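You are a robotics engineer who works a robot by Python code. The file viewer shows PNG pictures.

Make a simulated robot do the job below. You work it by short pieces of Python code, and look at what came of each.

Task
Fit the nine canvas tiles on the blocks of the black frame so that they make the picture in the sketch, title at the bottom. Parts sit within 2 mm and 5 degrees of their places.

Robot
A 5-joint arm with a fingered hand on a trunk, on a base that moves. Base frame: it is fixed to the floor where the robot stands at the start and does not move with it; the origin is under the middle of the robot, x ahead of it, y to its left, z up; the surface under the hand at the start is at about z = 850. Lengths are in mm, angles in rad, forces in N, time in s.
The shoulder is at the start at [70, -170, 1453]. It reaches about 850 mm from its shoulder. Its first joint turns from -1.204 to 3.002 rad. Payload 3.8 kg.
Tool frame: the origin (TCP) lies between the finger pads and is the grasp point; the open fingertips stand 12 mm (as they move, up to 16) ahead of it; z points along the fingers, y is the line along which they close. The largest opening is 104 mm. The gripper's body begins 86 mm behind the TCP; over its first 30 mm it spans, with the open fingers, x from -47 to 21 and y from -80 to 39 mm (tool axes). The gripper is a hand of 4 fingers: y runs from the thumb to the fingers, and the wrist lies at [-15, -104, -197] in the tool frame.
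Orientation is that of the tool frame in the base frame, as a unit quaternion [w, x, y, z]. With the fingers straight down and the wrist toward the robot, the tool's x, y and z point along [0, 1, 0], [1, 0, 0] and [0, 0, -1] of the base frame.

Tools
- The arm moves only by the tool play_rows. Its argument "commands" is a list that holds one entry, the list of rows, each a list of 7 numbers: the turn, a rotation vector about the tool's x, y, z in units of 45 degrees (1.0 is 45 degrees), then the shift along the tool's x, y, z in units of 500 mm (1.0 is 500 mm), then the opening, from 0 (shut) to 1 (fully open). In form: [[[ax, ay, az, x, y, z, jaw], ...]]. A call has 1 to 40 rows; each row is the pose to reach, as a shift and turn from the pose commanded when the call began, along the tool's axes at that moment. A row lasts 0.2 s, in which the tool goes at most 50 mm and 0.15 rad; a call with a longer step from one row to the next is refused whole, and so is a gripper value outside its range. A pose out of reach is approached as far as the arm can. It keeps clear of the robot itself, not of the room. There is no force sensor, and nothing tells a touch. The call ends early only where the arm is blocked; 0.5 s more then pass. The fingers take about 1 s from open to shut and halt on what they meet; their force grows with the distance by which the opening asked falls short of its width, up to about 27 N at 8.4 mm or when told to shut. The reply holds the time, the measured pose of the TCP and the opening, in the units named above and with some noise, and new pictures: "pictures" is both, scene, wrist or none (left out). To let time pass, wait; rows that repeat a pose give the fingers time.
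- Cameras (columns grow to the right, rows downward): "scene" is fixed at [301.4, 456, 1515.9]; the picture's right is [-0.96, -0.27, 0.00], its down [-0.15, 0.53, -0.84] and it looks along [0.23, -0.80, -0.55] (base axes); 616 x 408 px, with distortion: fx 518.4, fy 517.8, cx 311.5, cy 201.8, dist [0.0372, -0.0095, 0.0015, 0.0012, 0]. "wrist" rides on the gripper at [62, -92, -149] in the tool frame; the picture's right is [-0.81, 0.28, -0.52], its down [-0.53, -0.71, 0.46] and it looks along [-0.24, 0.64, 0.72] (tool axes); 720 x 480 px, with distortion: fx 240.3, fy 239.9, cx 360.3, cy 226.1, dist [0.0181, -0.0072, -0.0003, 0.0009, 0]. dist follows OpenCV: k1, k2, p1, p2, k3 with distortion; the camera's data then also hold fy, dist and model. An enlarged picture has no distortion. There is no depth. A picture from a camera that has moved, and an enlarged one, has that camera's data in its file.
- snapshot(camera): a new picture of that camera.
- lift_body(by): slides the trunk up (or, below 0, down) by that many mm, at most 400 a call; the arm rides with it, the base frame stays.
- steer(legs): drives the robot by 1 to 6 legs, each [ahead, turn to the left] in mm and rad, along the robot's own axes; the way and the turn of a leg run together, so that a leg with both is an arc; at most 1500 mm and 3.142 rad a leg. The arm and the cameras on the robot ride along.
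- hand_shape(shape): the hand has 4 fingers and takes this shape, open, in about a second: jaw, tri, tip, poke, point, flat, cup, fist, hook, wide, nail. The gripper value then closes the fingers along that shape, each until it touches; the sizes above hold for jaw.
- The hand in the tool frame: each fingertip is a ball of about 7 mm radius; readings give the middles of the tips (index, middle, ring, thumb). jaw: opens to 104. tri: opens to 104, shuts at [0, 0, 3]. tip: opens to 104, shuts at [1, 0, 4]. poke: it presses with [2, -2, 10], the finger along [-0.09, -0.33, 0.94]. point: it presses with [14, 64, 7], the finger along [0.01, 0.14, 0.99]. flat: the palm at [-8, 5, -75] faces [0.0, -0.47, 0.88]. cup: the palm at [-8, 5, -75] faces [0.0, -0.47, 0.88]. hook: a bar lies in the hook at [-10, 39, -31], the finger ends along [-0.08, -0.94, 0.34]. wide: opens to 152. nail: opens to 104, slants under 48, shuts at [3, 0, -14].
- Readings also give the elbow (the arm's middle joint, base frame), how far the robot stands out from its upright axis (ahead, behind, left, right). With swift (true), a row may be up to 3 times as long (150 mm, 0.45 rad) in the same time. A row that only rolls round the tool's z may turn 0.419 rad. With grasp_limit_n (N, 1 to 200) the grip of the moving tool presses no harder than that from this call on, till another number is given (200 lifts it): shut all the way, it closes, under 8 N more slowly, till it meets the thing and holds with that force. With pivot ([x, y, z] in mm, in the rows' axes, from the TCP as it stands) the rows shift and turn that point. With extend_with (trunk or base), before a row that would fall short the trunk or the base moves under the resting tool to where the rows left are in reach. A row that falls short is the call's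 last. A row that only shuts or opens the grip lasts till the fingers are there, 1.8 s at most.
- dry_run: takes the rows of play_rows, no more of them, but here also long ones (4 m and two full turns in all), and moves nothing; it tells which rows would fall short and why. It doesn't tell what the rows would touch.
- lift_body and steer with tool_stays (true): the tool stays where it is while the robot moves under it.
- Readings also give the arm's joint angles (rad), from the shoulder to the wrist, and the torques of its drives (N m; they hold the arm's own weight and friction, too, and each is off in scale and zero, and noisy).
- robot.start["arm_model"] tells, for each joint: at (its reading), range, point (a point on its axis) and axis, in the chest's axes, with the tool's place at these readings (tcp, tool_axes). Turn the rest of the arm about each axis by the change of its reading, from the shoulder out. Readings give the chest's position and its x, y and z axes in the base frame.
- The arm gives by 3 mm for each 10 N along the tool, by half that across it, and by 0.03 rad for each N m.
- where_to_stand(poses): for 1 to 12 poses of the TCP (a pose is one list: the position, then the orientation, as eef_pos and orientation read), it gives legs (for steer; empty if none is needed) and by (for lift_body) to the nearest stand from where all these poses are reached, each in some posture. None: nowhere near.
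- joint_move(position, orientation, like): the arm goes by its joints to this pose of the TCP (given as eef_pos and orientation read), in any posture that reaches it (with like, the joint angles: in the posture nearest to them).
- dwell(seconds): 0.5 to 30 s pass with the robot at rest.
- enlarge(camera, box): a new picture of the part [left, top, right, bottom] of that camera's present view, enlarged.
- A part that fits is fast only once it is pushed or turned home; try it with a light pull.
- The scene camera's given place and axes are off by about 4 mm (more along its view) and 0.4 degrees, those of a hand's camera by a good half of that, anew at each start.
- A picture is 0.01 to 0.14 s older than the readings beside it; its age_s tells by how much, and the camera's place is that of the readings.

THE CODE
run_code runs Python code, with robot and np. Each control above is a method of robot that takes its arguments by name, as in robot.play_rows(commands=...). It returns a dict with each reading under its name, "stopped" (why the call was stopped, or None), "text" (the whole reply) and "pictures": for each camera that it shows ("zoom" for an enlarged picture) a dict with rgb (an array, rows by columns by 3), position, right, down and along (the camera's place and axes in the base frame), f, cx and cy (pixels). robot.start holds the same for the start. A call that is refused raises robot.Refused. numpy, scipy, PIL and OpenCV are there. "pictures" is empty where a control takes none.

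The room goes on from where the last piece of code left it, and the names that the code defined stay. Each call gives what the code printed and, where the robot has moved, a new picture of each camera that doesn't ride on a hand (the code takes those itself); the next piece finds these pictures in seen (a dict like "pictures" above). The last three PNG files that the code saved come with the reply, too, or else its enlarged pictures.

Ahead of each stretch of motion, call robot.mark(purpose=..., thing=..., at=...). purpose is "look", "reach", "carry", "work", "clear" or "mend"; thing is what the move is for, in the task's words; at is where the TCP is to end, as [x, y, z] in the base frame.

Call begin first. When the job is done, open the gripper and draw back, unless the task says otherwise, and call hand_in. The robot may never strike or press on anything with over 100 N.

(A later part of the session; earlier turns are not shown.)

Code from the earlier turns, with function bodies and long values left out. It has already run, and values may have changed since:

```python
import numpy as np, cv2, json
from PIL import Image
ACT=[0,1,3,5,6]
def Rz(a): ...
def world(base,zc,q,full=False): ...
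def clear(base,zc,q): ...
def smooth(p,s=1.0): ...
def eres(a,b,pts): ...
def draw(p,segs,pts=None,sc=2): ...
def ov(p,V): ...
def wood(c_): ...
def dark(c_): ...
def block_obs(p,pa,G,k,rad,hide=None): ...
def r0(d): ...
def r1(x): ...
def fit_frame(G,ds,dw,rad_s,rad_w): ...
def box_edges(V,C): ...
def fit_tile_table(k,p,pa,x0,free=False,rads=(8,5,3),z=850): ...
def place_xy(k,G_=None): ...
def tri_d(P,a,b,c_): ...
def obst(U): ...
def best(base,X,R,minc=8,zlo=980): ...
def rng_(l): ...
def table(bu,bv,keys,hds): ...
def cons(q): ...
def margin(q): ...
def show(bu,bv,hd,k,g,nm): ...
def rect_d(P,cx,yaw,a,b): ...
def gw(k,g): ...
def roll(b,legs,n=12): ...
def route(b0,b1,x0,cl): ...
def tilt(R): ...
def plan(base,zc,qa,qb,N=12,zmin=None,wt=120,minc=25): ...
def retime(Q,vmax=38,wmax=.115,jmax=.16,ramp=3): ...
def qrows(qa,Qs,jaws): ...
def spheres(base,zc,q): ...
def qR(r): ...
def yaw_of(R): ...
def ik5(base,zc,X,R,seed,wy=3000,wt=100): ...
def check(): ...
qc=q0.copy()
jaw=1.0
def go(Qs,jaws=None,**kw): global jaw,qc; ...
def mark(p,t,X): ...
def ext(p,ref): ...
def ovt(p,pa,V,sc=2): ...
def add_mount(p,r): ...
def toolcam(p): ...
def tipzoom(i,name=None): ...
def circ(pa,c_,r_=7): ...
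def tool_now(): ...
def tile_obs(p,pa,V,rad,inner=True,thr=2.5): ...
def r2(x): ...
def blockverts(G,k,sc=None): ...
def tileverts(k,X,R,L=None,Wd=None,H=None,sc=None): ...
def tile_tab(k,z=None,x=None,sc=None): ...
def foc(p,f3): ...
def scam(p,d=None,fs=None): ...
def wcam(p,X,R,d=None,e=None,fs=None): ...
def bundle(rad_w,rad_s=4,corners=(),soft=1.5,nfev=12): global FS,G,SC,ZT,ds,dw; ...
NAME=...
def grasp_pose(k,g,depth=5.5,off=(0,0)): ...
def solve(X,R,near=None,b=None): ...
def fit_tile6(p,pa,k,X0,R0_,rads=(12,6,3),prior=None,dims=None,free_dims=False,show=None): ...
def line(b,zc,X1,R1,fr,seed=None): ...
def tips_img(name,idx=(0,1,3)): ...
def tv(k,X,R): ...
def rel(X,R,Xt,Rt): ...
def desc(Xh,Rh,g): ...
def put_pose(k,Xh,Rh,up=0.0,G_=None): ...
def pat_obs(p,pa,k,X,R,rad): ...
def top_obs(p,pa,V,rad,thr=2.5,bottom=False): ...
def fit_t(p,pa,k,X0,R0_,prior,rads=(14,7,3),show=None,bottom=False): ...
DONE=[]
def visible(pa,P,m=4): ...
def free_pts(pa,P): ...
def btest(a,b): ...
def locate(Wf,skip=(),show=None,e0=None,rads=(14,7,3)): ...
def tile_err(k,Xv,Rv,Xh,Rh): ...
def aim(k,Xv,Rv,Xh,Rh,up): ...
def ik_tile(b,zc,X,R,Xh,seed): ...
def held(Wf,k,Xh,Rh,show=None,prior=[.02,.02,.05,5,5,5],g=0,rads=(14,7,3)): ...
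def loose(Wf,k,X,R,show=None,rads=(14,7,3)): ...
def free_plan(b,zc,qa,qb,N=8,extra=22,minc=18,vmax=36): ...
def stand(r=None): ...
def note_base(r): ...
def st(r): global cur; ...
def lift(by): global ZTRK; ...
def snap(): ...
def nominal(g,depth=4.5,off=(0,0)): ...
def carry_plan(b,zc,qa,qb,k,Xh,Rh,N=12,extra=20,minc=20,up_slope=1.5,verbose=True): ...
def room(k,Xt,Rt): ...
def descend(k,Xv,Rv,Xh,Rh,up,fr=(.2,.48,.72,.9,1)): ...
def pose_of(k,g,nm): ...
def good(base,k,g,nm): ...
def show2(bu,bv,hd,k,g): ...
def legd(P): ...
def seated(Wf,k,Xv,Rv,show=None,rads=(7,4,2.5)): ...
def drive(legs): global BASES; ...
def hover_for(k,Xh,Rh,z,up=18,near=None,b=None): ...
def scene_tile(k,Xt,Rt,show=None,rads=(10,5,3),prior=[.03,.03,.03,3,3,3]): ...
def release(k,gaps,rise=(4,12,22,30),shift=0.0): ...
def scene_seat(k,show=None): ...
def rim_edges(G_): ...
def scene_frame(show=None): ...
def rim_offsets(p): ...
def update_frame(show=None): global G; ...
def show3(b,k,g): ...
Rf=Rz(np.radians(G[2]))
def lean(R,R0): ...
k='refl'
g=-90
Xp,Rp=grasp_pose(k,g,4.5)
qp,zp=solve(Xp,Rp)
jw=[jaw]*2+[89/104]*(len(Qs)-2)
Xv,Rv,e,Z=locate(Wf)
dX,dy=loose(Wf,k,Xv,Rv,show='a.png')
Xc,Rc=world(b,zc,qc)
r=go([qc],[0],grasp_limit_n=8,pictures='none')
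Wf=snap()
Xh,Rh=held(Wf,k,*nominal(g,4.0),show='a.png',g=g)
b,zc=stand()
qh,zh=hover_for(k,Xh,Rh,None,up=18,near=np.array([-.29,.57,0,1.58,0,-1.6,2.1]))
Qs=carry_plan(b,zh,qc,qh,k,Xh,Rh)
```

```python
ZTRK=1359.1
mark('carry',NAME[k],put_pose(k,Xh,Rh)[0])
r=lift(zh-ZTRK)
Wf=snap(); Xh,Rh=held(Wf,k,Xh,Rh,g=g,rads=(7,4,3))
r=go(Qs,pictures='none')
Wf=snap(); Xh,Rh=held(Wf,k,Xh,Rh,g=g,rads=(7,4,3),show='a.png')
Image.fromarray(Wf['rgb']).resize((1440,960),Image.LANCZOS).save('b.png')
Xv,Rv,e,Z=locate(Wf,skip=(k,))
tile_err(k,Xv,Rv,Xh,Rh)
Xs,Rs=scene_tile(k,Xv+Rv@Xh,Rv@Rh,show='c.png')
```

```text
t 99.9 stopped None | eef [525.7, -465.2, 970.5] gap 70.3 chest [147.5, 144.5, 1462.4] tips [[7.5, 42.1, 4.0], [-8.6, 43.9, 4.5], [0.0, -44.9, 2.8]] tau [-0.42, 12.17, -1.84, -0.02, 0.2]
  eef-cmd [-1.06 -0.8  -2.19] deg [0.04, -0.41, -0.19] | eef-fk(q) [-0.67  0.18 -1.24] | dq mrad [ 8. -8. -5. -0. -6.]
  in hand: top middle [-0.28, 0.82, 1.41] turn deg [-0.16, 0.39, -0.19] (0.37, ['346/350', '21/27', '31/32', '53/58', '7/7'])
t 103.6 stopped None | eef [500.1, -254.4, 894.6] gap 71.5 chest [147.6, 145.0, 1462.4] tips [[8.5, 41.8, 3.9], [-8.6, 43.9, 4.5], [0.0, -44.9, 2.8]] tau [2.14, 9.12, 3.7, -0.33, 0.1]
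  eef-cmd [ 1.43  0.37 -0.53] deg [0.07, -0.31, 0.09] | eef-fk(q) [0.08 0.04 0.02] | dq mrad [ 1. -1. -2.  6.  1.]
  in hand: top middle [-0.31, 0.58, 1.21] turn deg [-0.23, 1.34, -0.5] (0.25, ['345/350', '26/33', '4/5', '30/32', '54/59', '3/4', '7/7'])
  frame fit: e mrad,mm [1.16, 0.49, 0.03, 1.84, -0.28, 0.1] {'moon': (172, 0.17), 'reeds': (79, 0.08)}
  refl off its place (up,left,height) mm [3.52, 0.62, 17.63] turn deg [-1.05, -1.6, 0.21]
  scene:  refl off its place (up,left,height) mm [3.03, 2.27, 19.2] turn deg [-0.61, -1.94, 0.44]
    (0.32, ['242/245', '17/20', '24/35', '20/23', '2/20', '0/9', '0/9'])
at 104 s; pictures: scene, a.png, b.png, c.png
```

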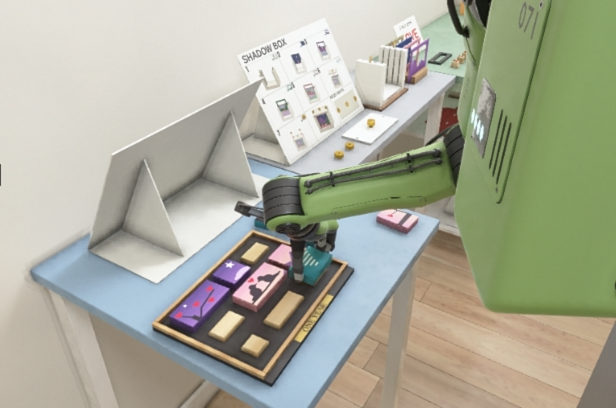

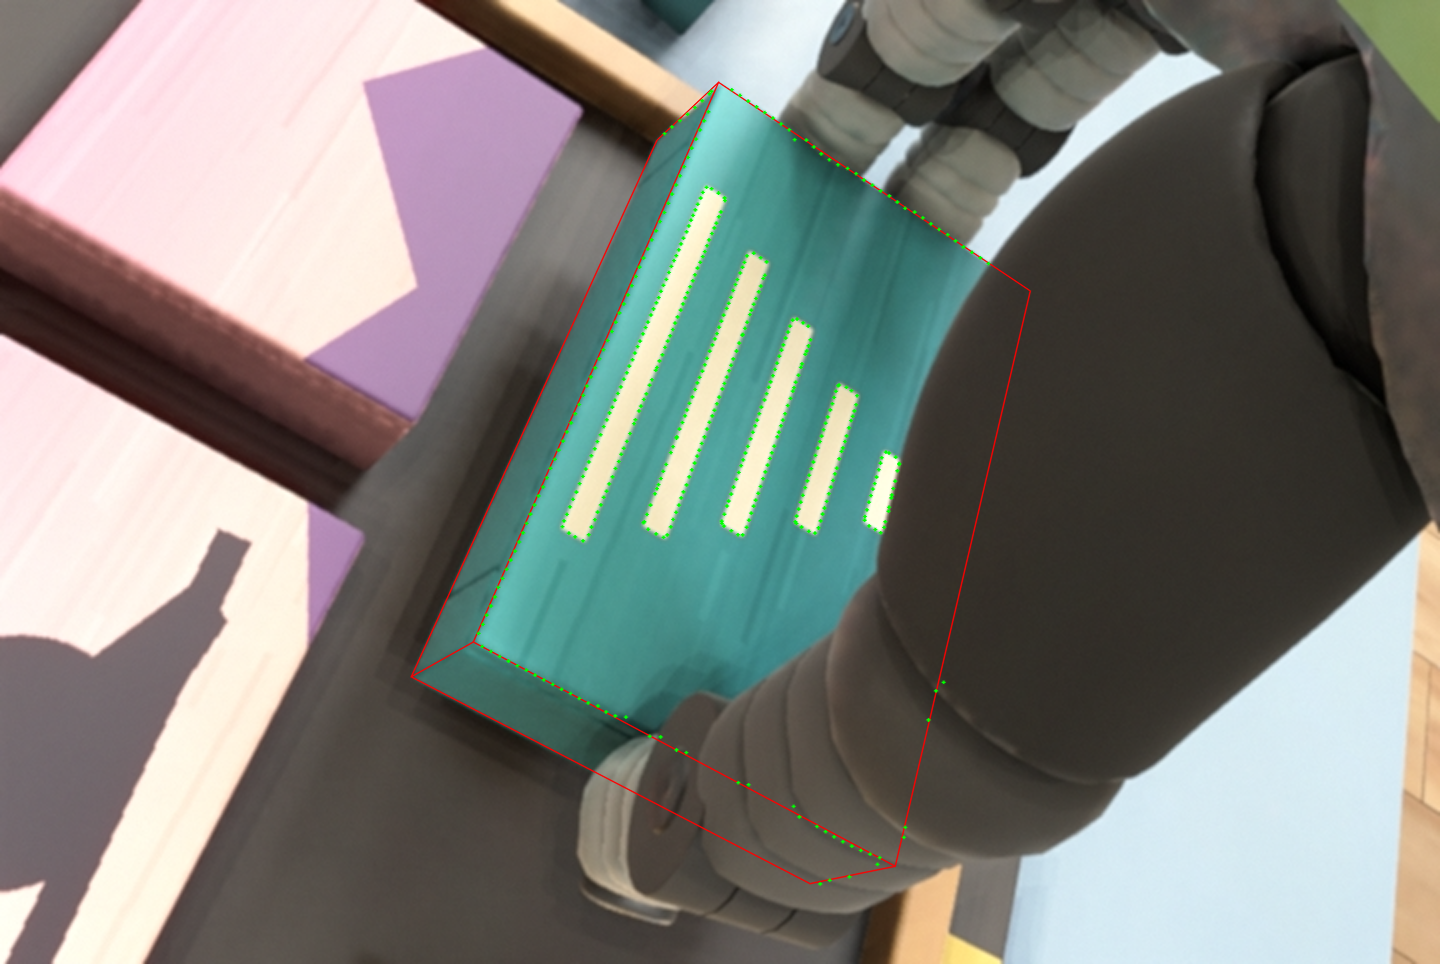

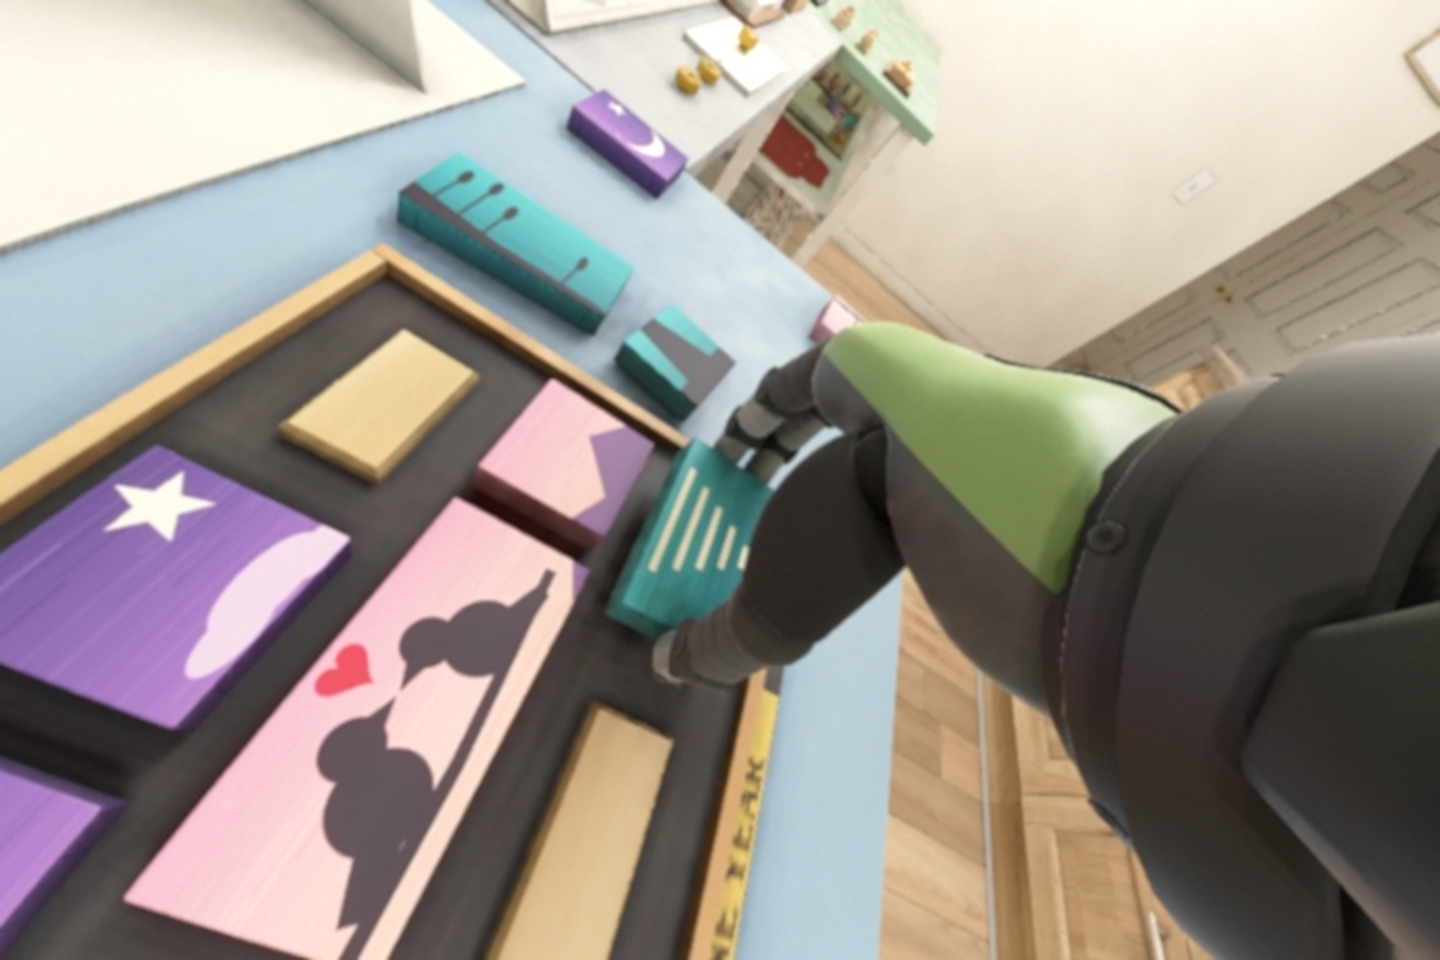

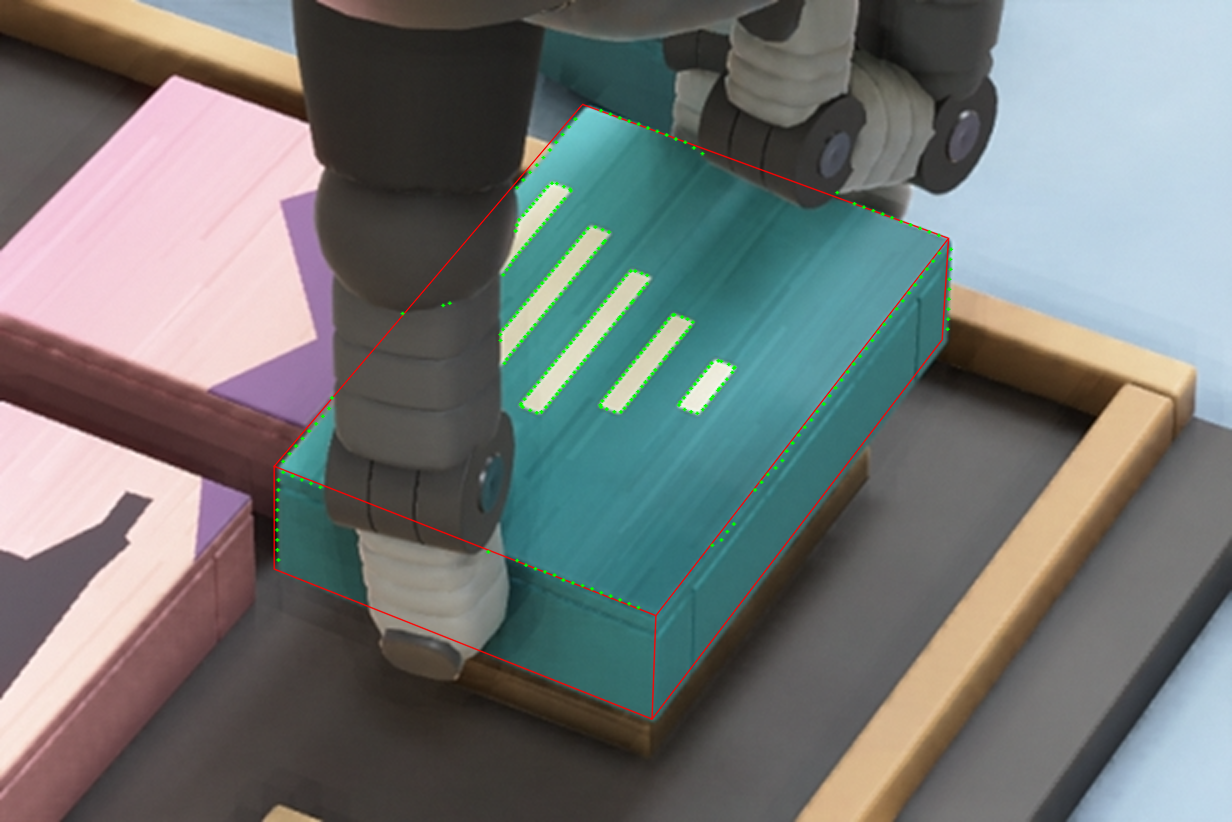

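```python
r=descend(k,Xv,Rv,Xh,Rh,up=1.5)
Wf=snap(); Xh,Rh=held(Wf,k,Xh,Rh,g=g,rads=(7,4,3),show='a.png')
Xv,Rv,e,Z=locate(Wf,skip=(k,),e0=e)
tile_err(k,Xv,Rv,Xh,Rh)
Xs,Rs=scene_tile(k,Xv+Rv@Xh,Rv@Rh,show='c.png')
```

```text
tile tilt on the way down [1.2, 0.9, 0.7, 0.5, 0.4]
t 105.1 stopped None | eef [497.0, -254.5, 877.5] gap 71.2 chest [147.5, 144.9, 1462.4] tips [[8.5, 41.8, 3.9], [-8.6, 43.9, 4.5], [0.0, -44.9, 2.8]] tau [1.78, 9.5, 3.79, -0.28, 0.15]
  eef-cmd [ 1.55  0.5  -1.51] deg [0.15, -0.15, -0.17] | eef-fk(q) [-0.54  0.12 -1.52] | dq mrad [ 6. -1. -4.  0.  2.]
  in hand: top middle [-0.17, 0.59, 1.25] turn deg [-0.39, 1.59, -0.28] (0.27, ['349/350', '22/31', '29/32', '58/60', '1/3', '6/7'])
  frame fit: e mrad,mm [0.63, 1.46, -0.86, 1.44, -0.33, 0.27] {'moon': (176, 0.18), 'reeds': (81, 0.09)}
  refl off its place (up,left,height) mm [0.14, -0.14, 1.42] turn deg [-0.58, -0.17, -0.53]
  scene:  refl off its place (up,left,height) mm [-0.15, 1.2, 3.01] turn deg [-0.13, -0.45, -0.26]
    (0.33, ['255/261', '17/22', '0/46', '21/23', '2/22', '0/9', '0/9'])
at 105 s; pictures: scene, a.png, c.png
```

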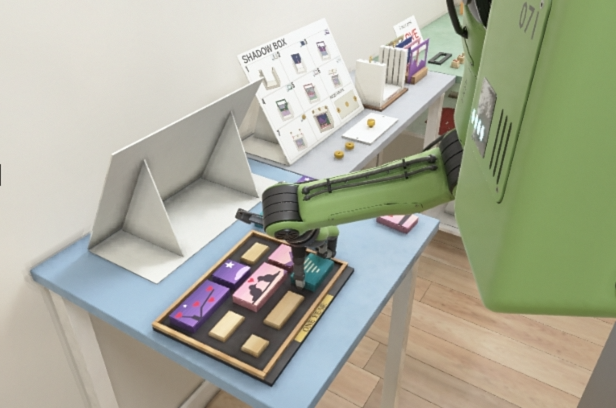

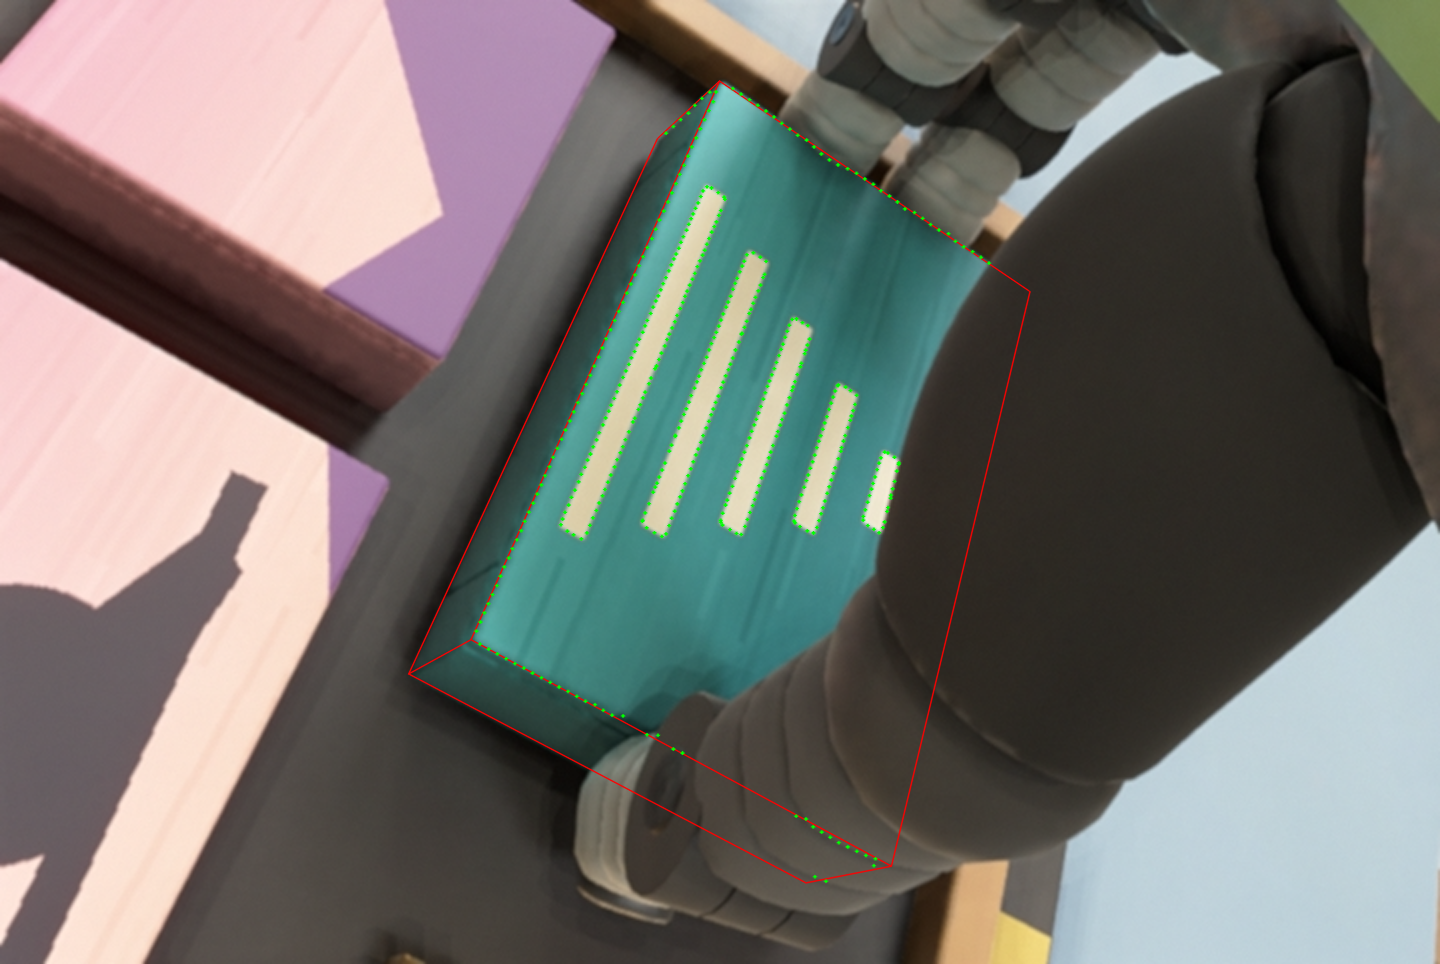

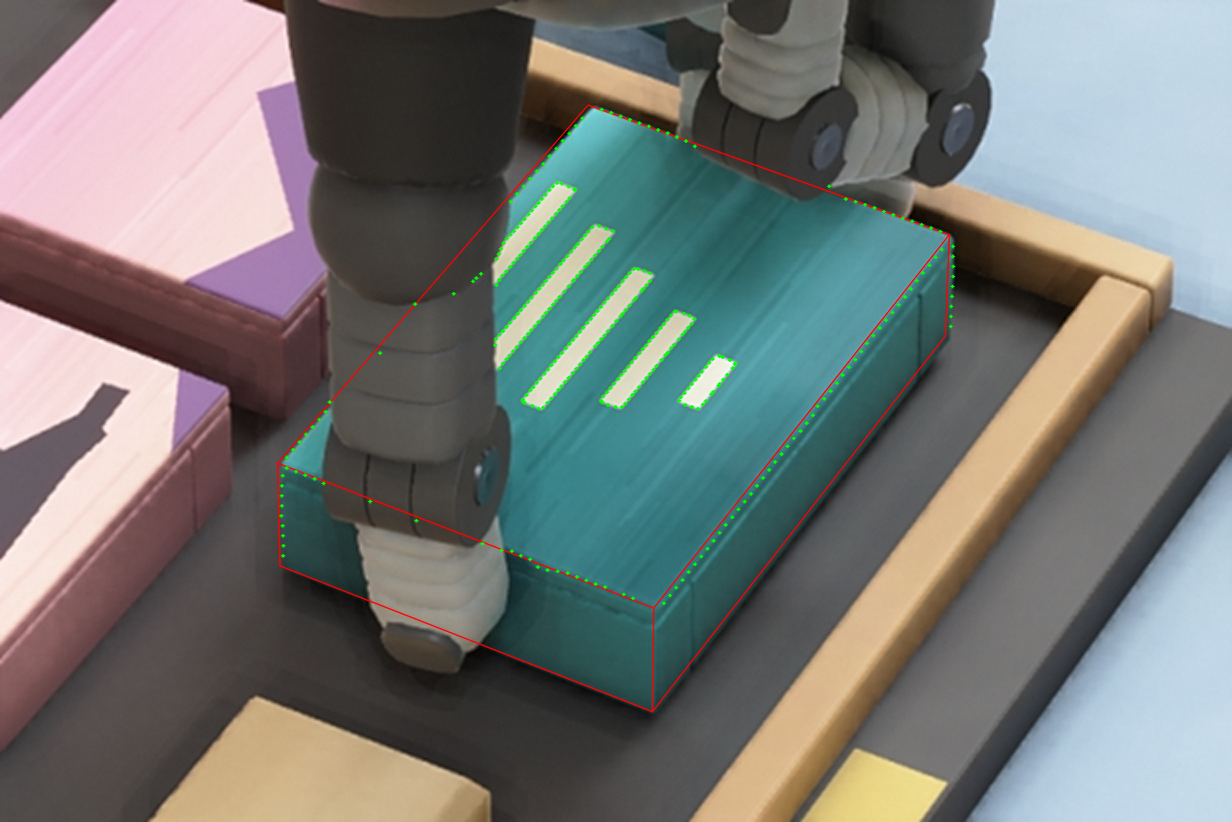

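```python
r=release(k,[79,79,79,79],rise=(5,14,24))
scene_seat('refl',show='c.png')
ZTRK=1462.4
k='reeds'; g=0; b,zc=stand()
Xp,Rp=grasp_pose(k,g,3.8)
qp=ik5(b,zc,Xp,Rp,np.array([.27,.67,0,.59,0,-1.02,1.69])); qh=qp
for dz in (14,28): qh=ik5(b,zc,Xp+[0,0,dz],Rp,qh)
print(qp[ACT],lean(world(b,zc,qp)[1],Rp),qh[ACT],lean(world(b,zc,qh)[1],Rp))
Qs=free_plan(b,zc,qc,qh)
for q in Qs:
    X,R=world(b,zc,q); print(X.round(0),round(tilt(R),1),round(np.degrees(yaw_of(R))),round(clear(b,zc,q)))
```

```text
tilt rising [1.5, 1.5, 1.8, 2.3] margin 0.3
t 106.9 stopped None | eef [496.8, -256.0, 901.5] gap 78.8 chest [147.5, 144.9, 1462.4] tips [[9.7, 46.5, 3.9], [-9.3, 46.1, 3.5], [0.3, -48.2, 3.0]] tau [2.35, 9.62, 3.85, -0.46, 0.1]
  eef-cmd [ 1.38 -0.94 -1.5 ] deg [-0.06, -0.04, -0.26] | eef-fk(q) [-0.1  -0.12 -0.83] | dq mrad [ 6. -1. -8.  2.  1.]
  scene:  refl off its place (up,left,height) mm [0.73, -0.06, -0.2] turn deg [0.25, -0.33, -0.0]
    (0.33, ['258/261', '29/32', '0/40', '38/38', '12/14', '8/9'])
[ 0.25  0.67  0.64 -1.06  1.7 ] [-0.6  0.1 -0. ] [ 0.16  0.7   0.85 -1.21  1.73] [-3.5  0.4 -0. ]
  rows 9 max tilt 6.0 tips low [893.0, 897.0, 902.0, 903.0, 903.0, 900.0, 891.0, 884.0, 881.0] min clr 54.0
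[ 503. -262.  906.] 2.7 -103 64
[ 518. -276.  911.] 3.6 -102 70
[ 540. -299.  916.] 4.8 -101 76
[ 560. -323.  918.] 5.5 -100 79
[ 580. -348.  918.] 5.8 -100 79
[ 596. -372.  915.] 5.6 -99 75
[ 605. -389.  906.] 4.7 -98 66
[ 609. -398.  898.] 3.9 -98 57
[ 611. -403.  895.] 3.6 -98 54
at 107 s; pictures: scene, c.png
```

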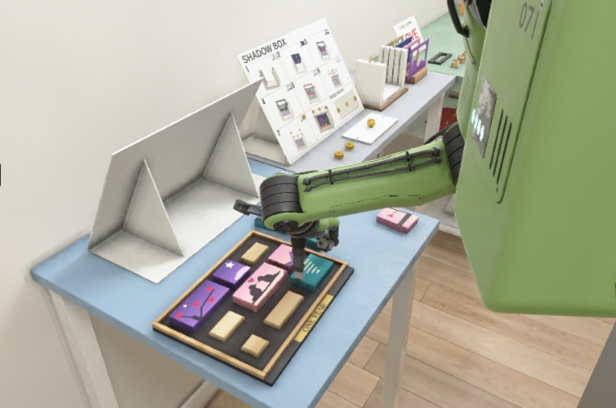

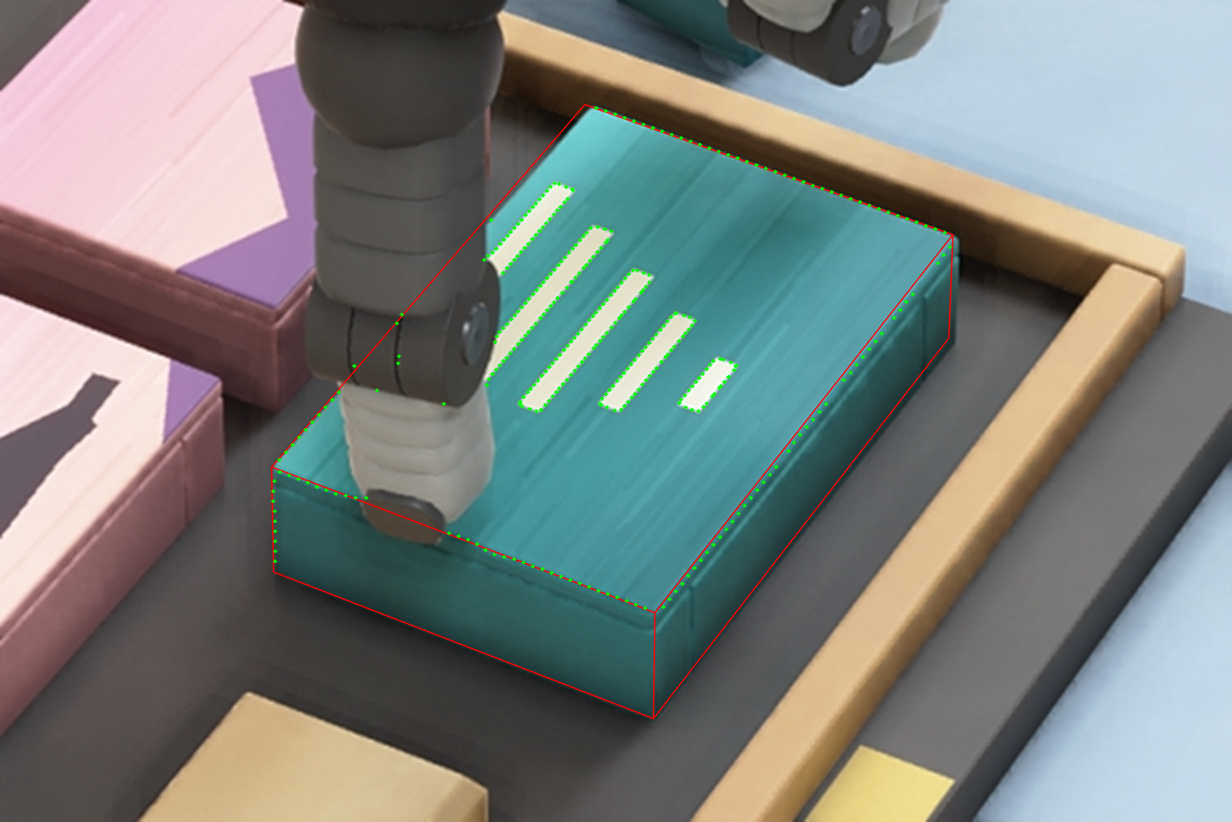

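```python
mark('reach',NAME[k],Xp)
r=go(Qs,[jaw]+[64/104]*(len(Qs)-1),pictures='none')
Wf=snap(); Image.fromarray(Wf['rgb']).resize((1440,960),Image.LANCZOS).save('b.png')
Xv,Rv,e,Z=locate(Wf)
dX,dy=loose(Wf,k,Xv,Rv,show='a.png')
Xc,Rc=world(b,zc,qc); print('vision-cmd',(Xv-Xc),lean(Rv,Rc),'-> tile in command frame',dX-(Xv-Xc))
for kk in DONE: scene_seat(kk)
```

```text
t 109.2 stopped None | eef [612.5, -403.7, 894.5] gap 63.5 chest [147.6, 144.9, 1462.4] tips [[9.0, 39.0, 4.0], [-8.8, 38.5, 4.2], [0.8, -40.2, 3.1]] tau [6.71, 12.87, 3.35, -0.14, 0.12]
  eef-cmd [ 1.65 -0.77 -0.4 ] deg [0.21, -0.09, -0.4] | eef-fk(q) [ 0.69 -0.22 -0.15] | dq mrad [  8.  -1. -12.   4.   1.]
  frame fit: e mrad,mm [-0.21, -0.1, 0.91, 0.32, -0.07, -0.62] {'moon': (88, 0.04)}
  reeds seen off by [-0.98, -1.67, -1.39] 0.07 (0.19, ['349/355', '53/59', '0/4', '57/58', '0/6', '0/7'])
vision-cmd [ 1.61 -0.78 -0.94] [ 0.2 -0.1 -0.3] -> tile in command frame [-2.58 -0.89 -0.45]
  scene:  hill off its place (up,left,height) mm [-0.73, 1.08, 0.68] turn deg [-0.04, -0.38, -0.66]
    (0.23, ['93/93', '33/33', '1/37', '44/44', '37/37', '9/9', '11/11'])
  scene:  birds off its place (up,left,height) mm [-0.04, 0.07, 0.14] turn deg [-0.0, -0.04, -0.59]
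    (0.13, ['503/503', '32/32', '53/57', '30/30', '58/58', '7/7', '7/7'])
  scene:  cloud off its place (up,left,height) mm [0.59, -0.69, -0.26] turn deg [-0.32, -0.03, -0.01]
    (0.54, ['171/175', '34/42', '5/41', '42/42', '41/41', '11/11', '10/10'])
  scene:  branch off its place (up,left,height) mm [0.29, -0.42, -0.24] turn deg [0.31, -0.37, 0.35]
    (0.13, ['561/561', '0/8', '60/62', '29/29', '62/62', '0/7', '5/7'])
  scene:  refl off its place (up,left,height) mm [0.6, 0.16, -0.01] turn deg [0.19, -0.03, -0.31]
    (0.18, ['350/350', '39/39', '0/17', '38/38', '0/37', '1/9'])
at 109 s; pictures: scene, b.png, a.png
```

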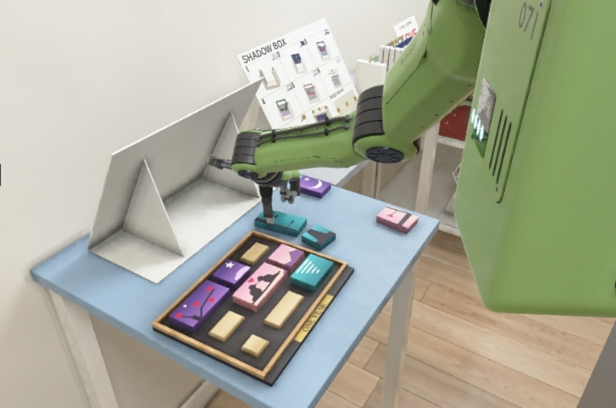

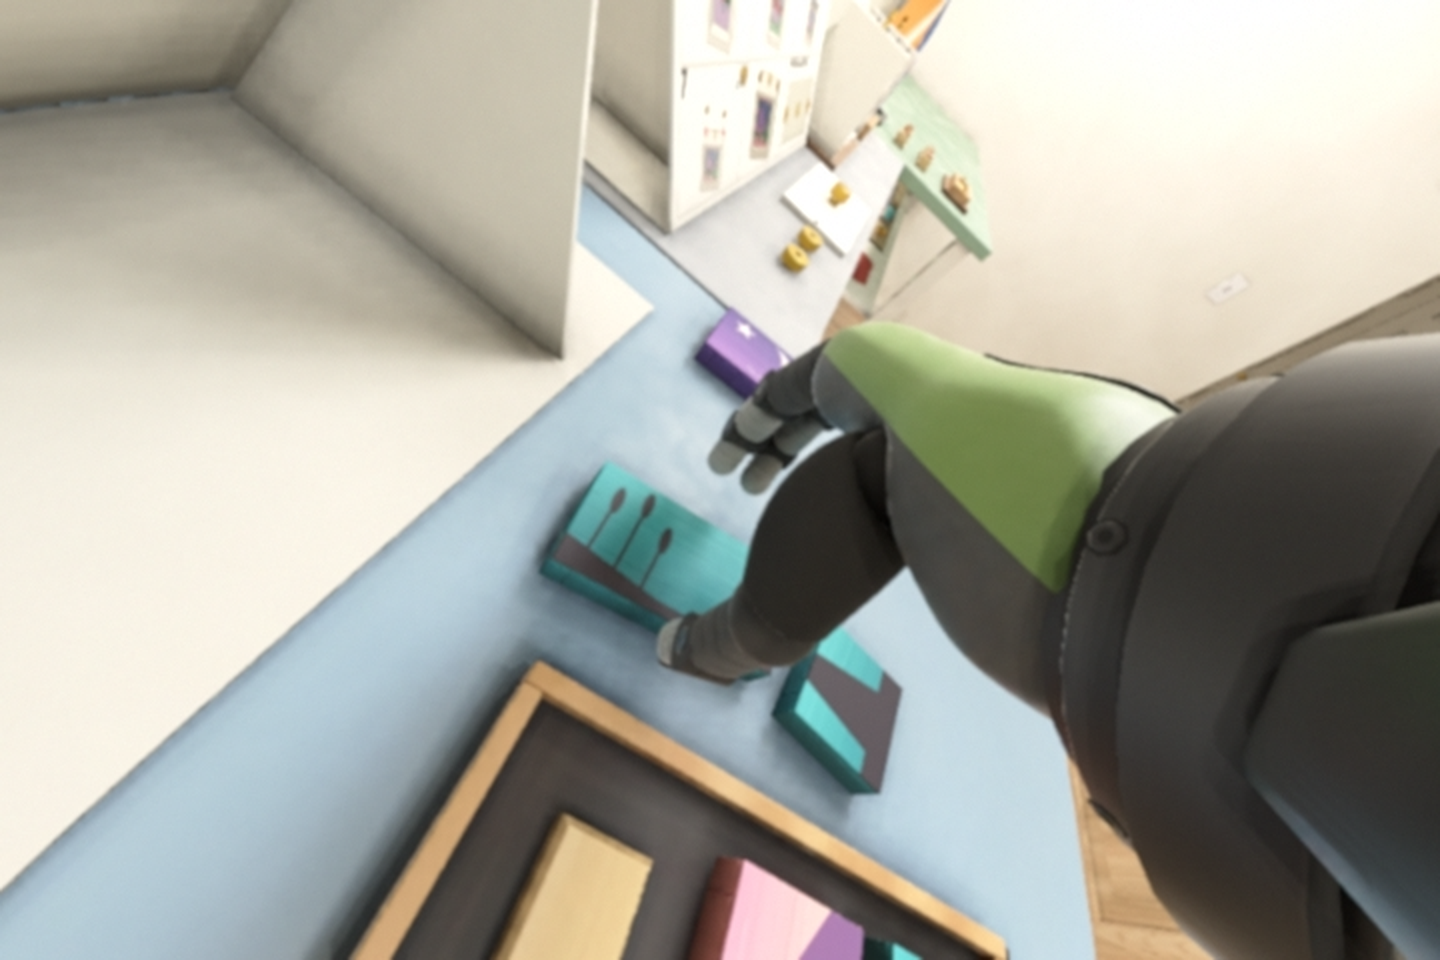

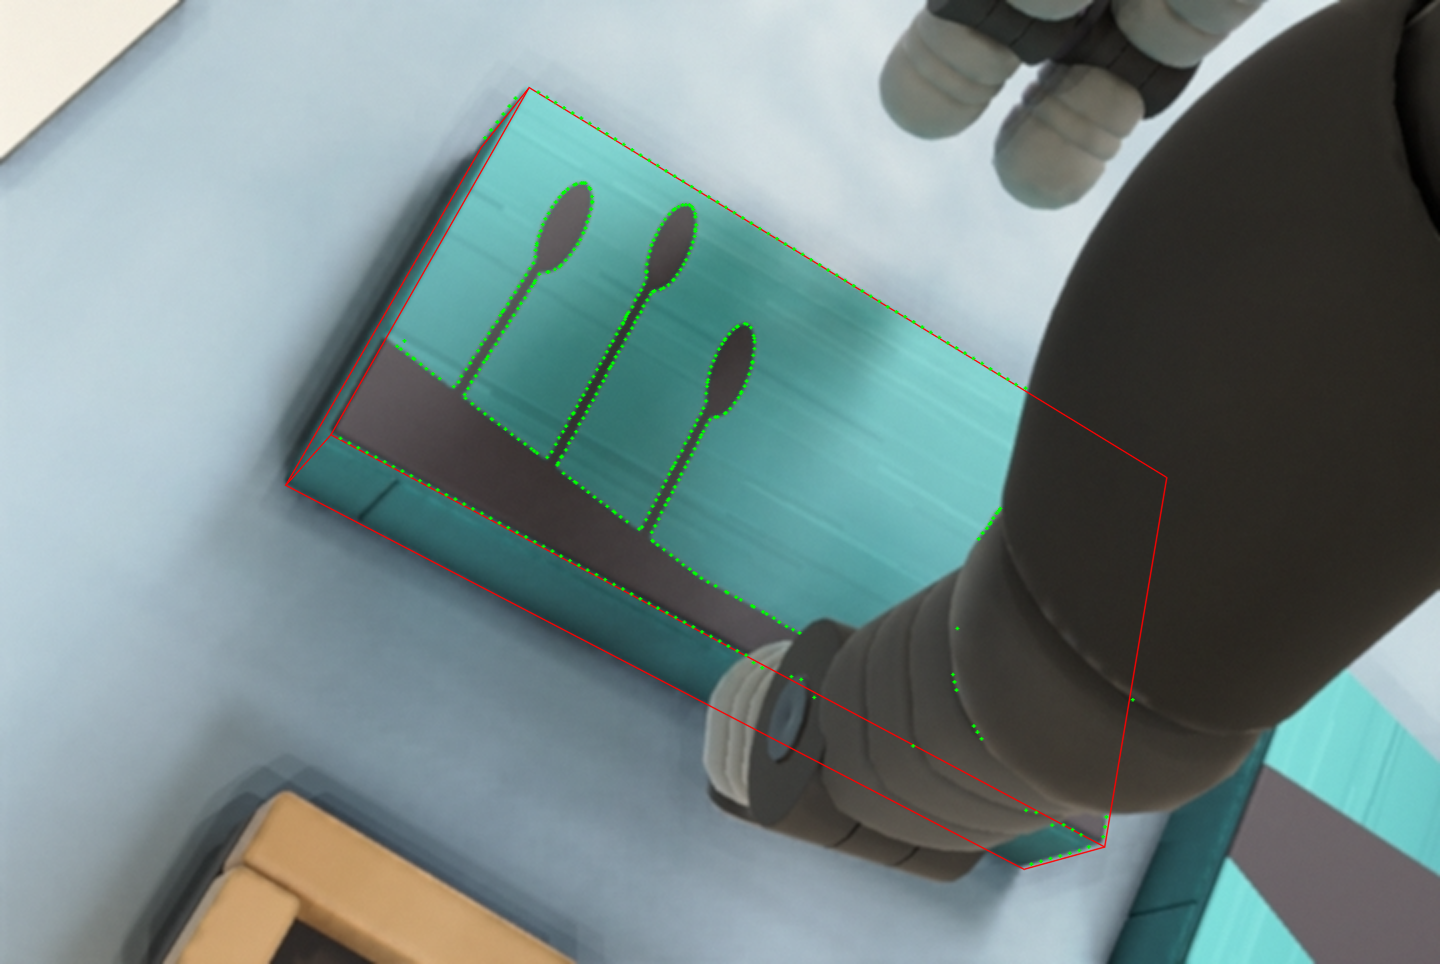

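```python
Xp1=Xp+np.array([-2.3,-0.5,0.3])
Qs=line(b,zc,Xp1,Rz(np.radians(0.35))@Rp,((.4,.4,.15),(.85,.85,.45),(1,1,.75),(1,1,.93),1))
r=go(Qs+[Qs[-1]],[jaw]*5+[0],grasp_limit_n=8,pictures='none')
Wf=snap(); Xh,Rh=held(Wf,k,*nominal(g,3.5),show='a.png',g=g)
b,zc=stand()
qh,zh=hover_for(k,Xh,Rh,zc,up=20,near=np.array([-.57,.61,0,1.78,0,-.69,.92]))
Qs=carry_plan(b,zc,qc,qh,k,Xh,Rh,up_slope=4)
```

```text
t 112.1 stopped None | eef [608.2, -404.0, 867.2] gap 46.3 chest [147.6, 144.9, 1462.4] tips [[8.1, 29.3, 3.3], [-8.2, 28.7, 3.7], [-0.2, -32.1, 3.4]] tau [6.27, 13.14, 3.27, -0.15, 0.16]
  eef-cmd [-0.33 -0.52 -0.  ] deg [-0.01, -0.32, -0.17] | eef-fk(q) [-1.51 -0.11  0.05] | dq mrad [ 6. -0. -8.  6.  3.]
  in hand: top middle [0.05, -0.52, 0.61] turn deg [0.6, -0.12, -0.39] (0.18, ['340/342', '51/53', '7/8', '51/52', '0/7', '7/7'])
  put: level at chest 1417.2; at chest 1462.4 tilt on seat 0.6, in hover 0.4; margins 0.59 0.56 [-0.6, 0.64, 1.84, -0.72, 0.96]
  [ 699. -231.  876.] tilt 1 yaw -96 low 858 clr 33 room 19.9
  [ 711. -232.  894.] tilt 3 yaw -94 low 876 clr 52 room 32.9
  [ 726. -229.  919.] tilt 5 yaw -89 low 900 clr 68 room 47.9
  [ 730. -219.  932.] tilt 6 yaw -83 low 912 clr 71 room 51.8
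  [ 728. -206.  937.] tilt 7 yaw -77 low 916 clr 83 room 50.5
  [ 723. -190.  937.] tilt 7 yaw -70 low 916 clr 98 room 49.1
  [ 714. -172.  935.] tilt 7 yaw -64 low 914 clr 97 room 47.0
  [ 704. -154.  933.] tilt 7 yaw -58 low 912 clr 94 room 44.4
  [ 691. -135.  931.] tilt 6 yaw -52 low 910 clr 92 room 38.7
  [ 677. -116.  929.] tilt 6 yaw -45 low 908 clr 90 room 32.5
  [661. -97. 928.] tilt 5 yaw -39 low 907 clr 88 room 31.1
  [643. -77. 926.] tilt 5 yaw -33 low 906 clr 85 room 30.0
  [623. -58. 924.] tilt 4 yaw -27 low 904 clr 83 room 28.3
  [598. -38. 919.] tilt 3 yaw -21 low 900 clr 77 room 24.9
  [571. -23. 910.] tilt 2 yaw -16 low 893 clr 68 room 17.7
  [553. -16. 902.] tilt 1 yaw -14 low 885 clr 58 room 10.2
  [544. -14. 896.] tilt 0 yaw -13 low 879 clr 53 room 11.7
at 112 s; pictures: scene, a.png
```

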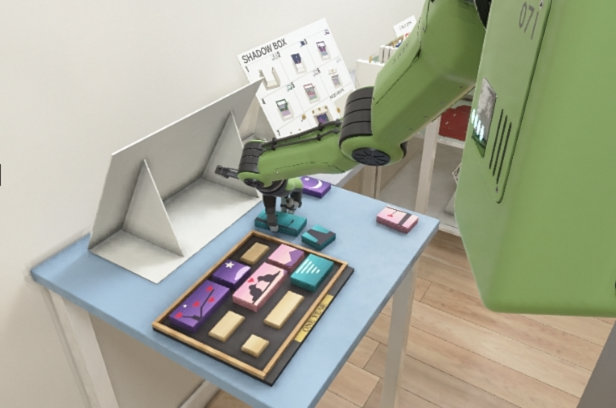

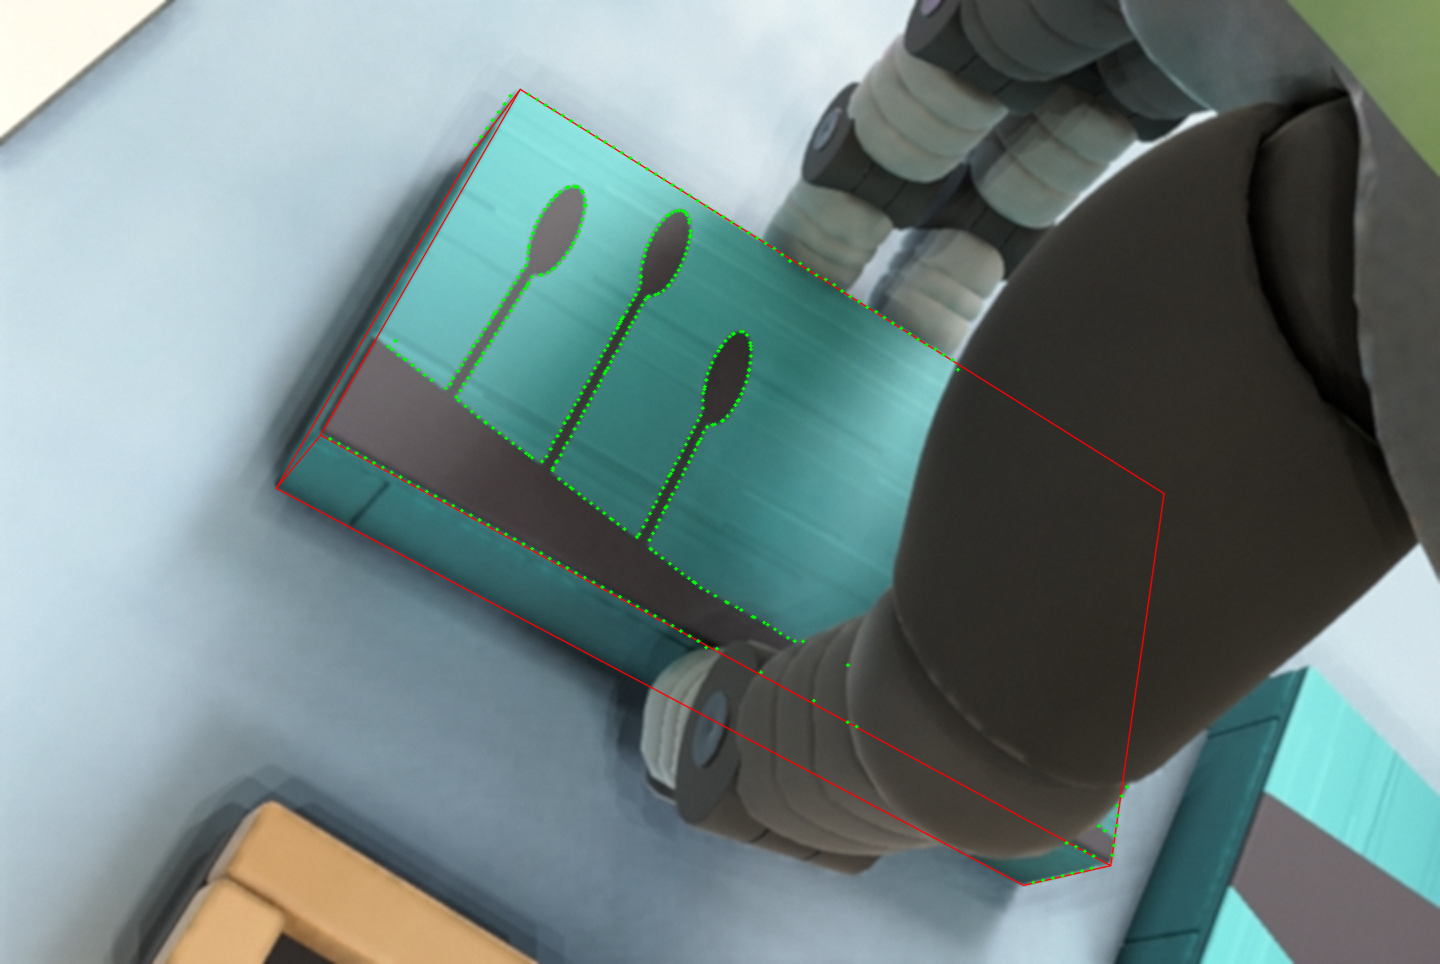

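```python
mark('carry',NAME[k],put_pose(k,Xh,Rh)[0])
r=go(Qs,pictures='none')
Wf=snap(); Xh,Rh=held(Wf,k,Xh,Rh,g=g,rads=(7,4,3),show='a.png')
Image.fromarray(Wf['rgb']).resize((1440,960),Image.LANCZOS).save('b.png')
Xv,Rv,e,Z=locate(Wf,skip=(k,))
tile_err(k,Xv,Rv,Xh,Rh)
Xs,Rs=scene_tile(k,Xv+Rv@Xh,Rv@Rh,show='c.png')
Xc,Rc=world(b,zc,qc); print('vision-cmd',Rf.T@(Xv-Xc),lean(Rv,Rc))
```

```text
t 116.0 stopped None | eef [522.8, -155.3, 895.9] gap 45.2 chest [147.4, 145.0, 1462.4] tips [[9.1, 29.5, 3.5], [-8.2, 29.0, 4.1], [1.1, -33.8, 3.1]] tau [-1.43, 8.15, 4.59, 0.36, 0.2]
  eef-cmd [ 1.28  0.46 -0.58] deg [0.07, -0.19, -0.05] | eef-fk(q) [-0.95  0.7  -0.97] | dq mrad [ 4.  1. -3.  4.  2.]
  in hand: top middle [0.44, -0.84, 0.82] turn deg [0.78, 0.1, 0.93] (0.26, ['342/342', '45/51', '4/7', '36/49', '4/7', '8/8'])
  frame fit: e mrad,mm [0.88, -0.14, -1.21, 1.05, -0.56, 0.73] {'trunk': (151, 0.05), 'root': (158, 0.08)}
  reeds off its place (up,left,height) mm [2.52, 0.67, 20.42] turn deg [0.55, 0.3, -1.42]
  scene:  reeds off its place (up,left,height) mm [1.77, 0.85, 21.02] turn deg [0.16, 0.38, -1.33]
    (0.19, ['408/410', '3/33', '33/37', '2/3', '55/58', '0/7', '6/7'])
vision-cmd [2.81 0.15 0.63] [ 0.2 -0.2 -0.1]
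at 116 s; pictures: scene, a.png, b.png, c.png
```

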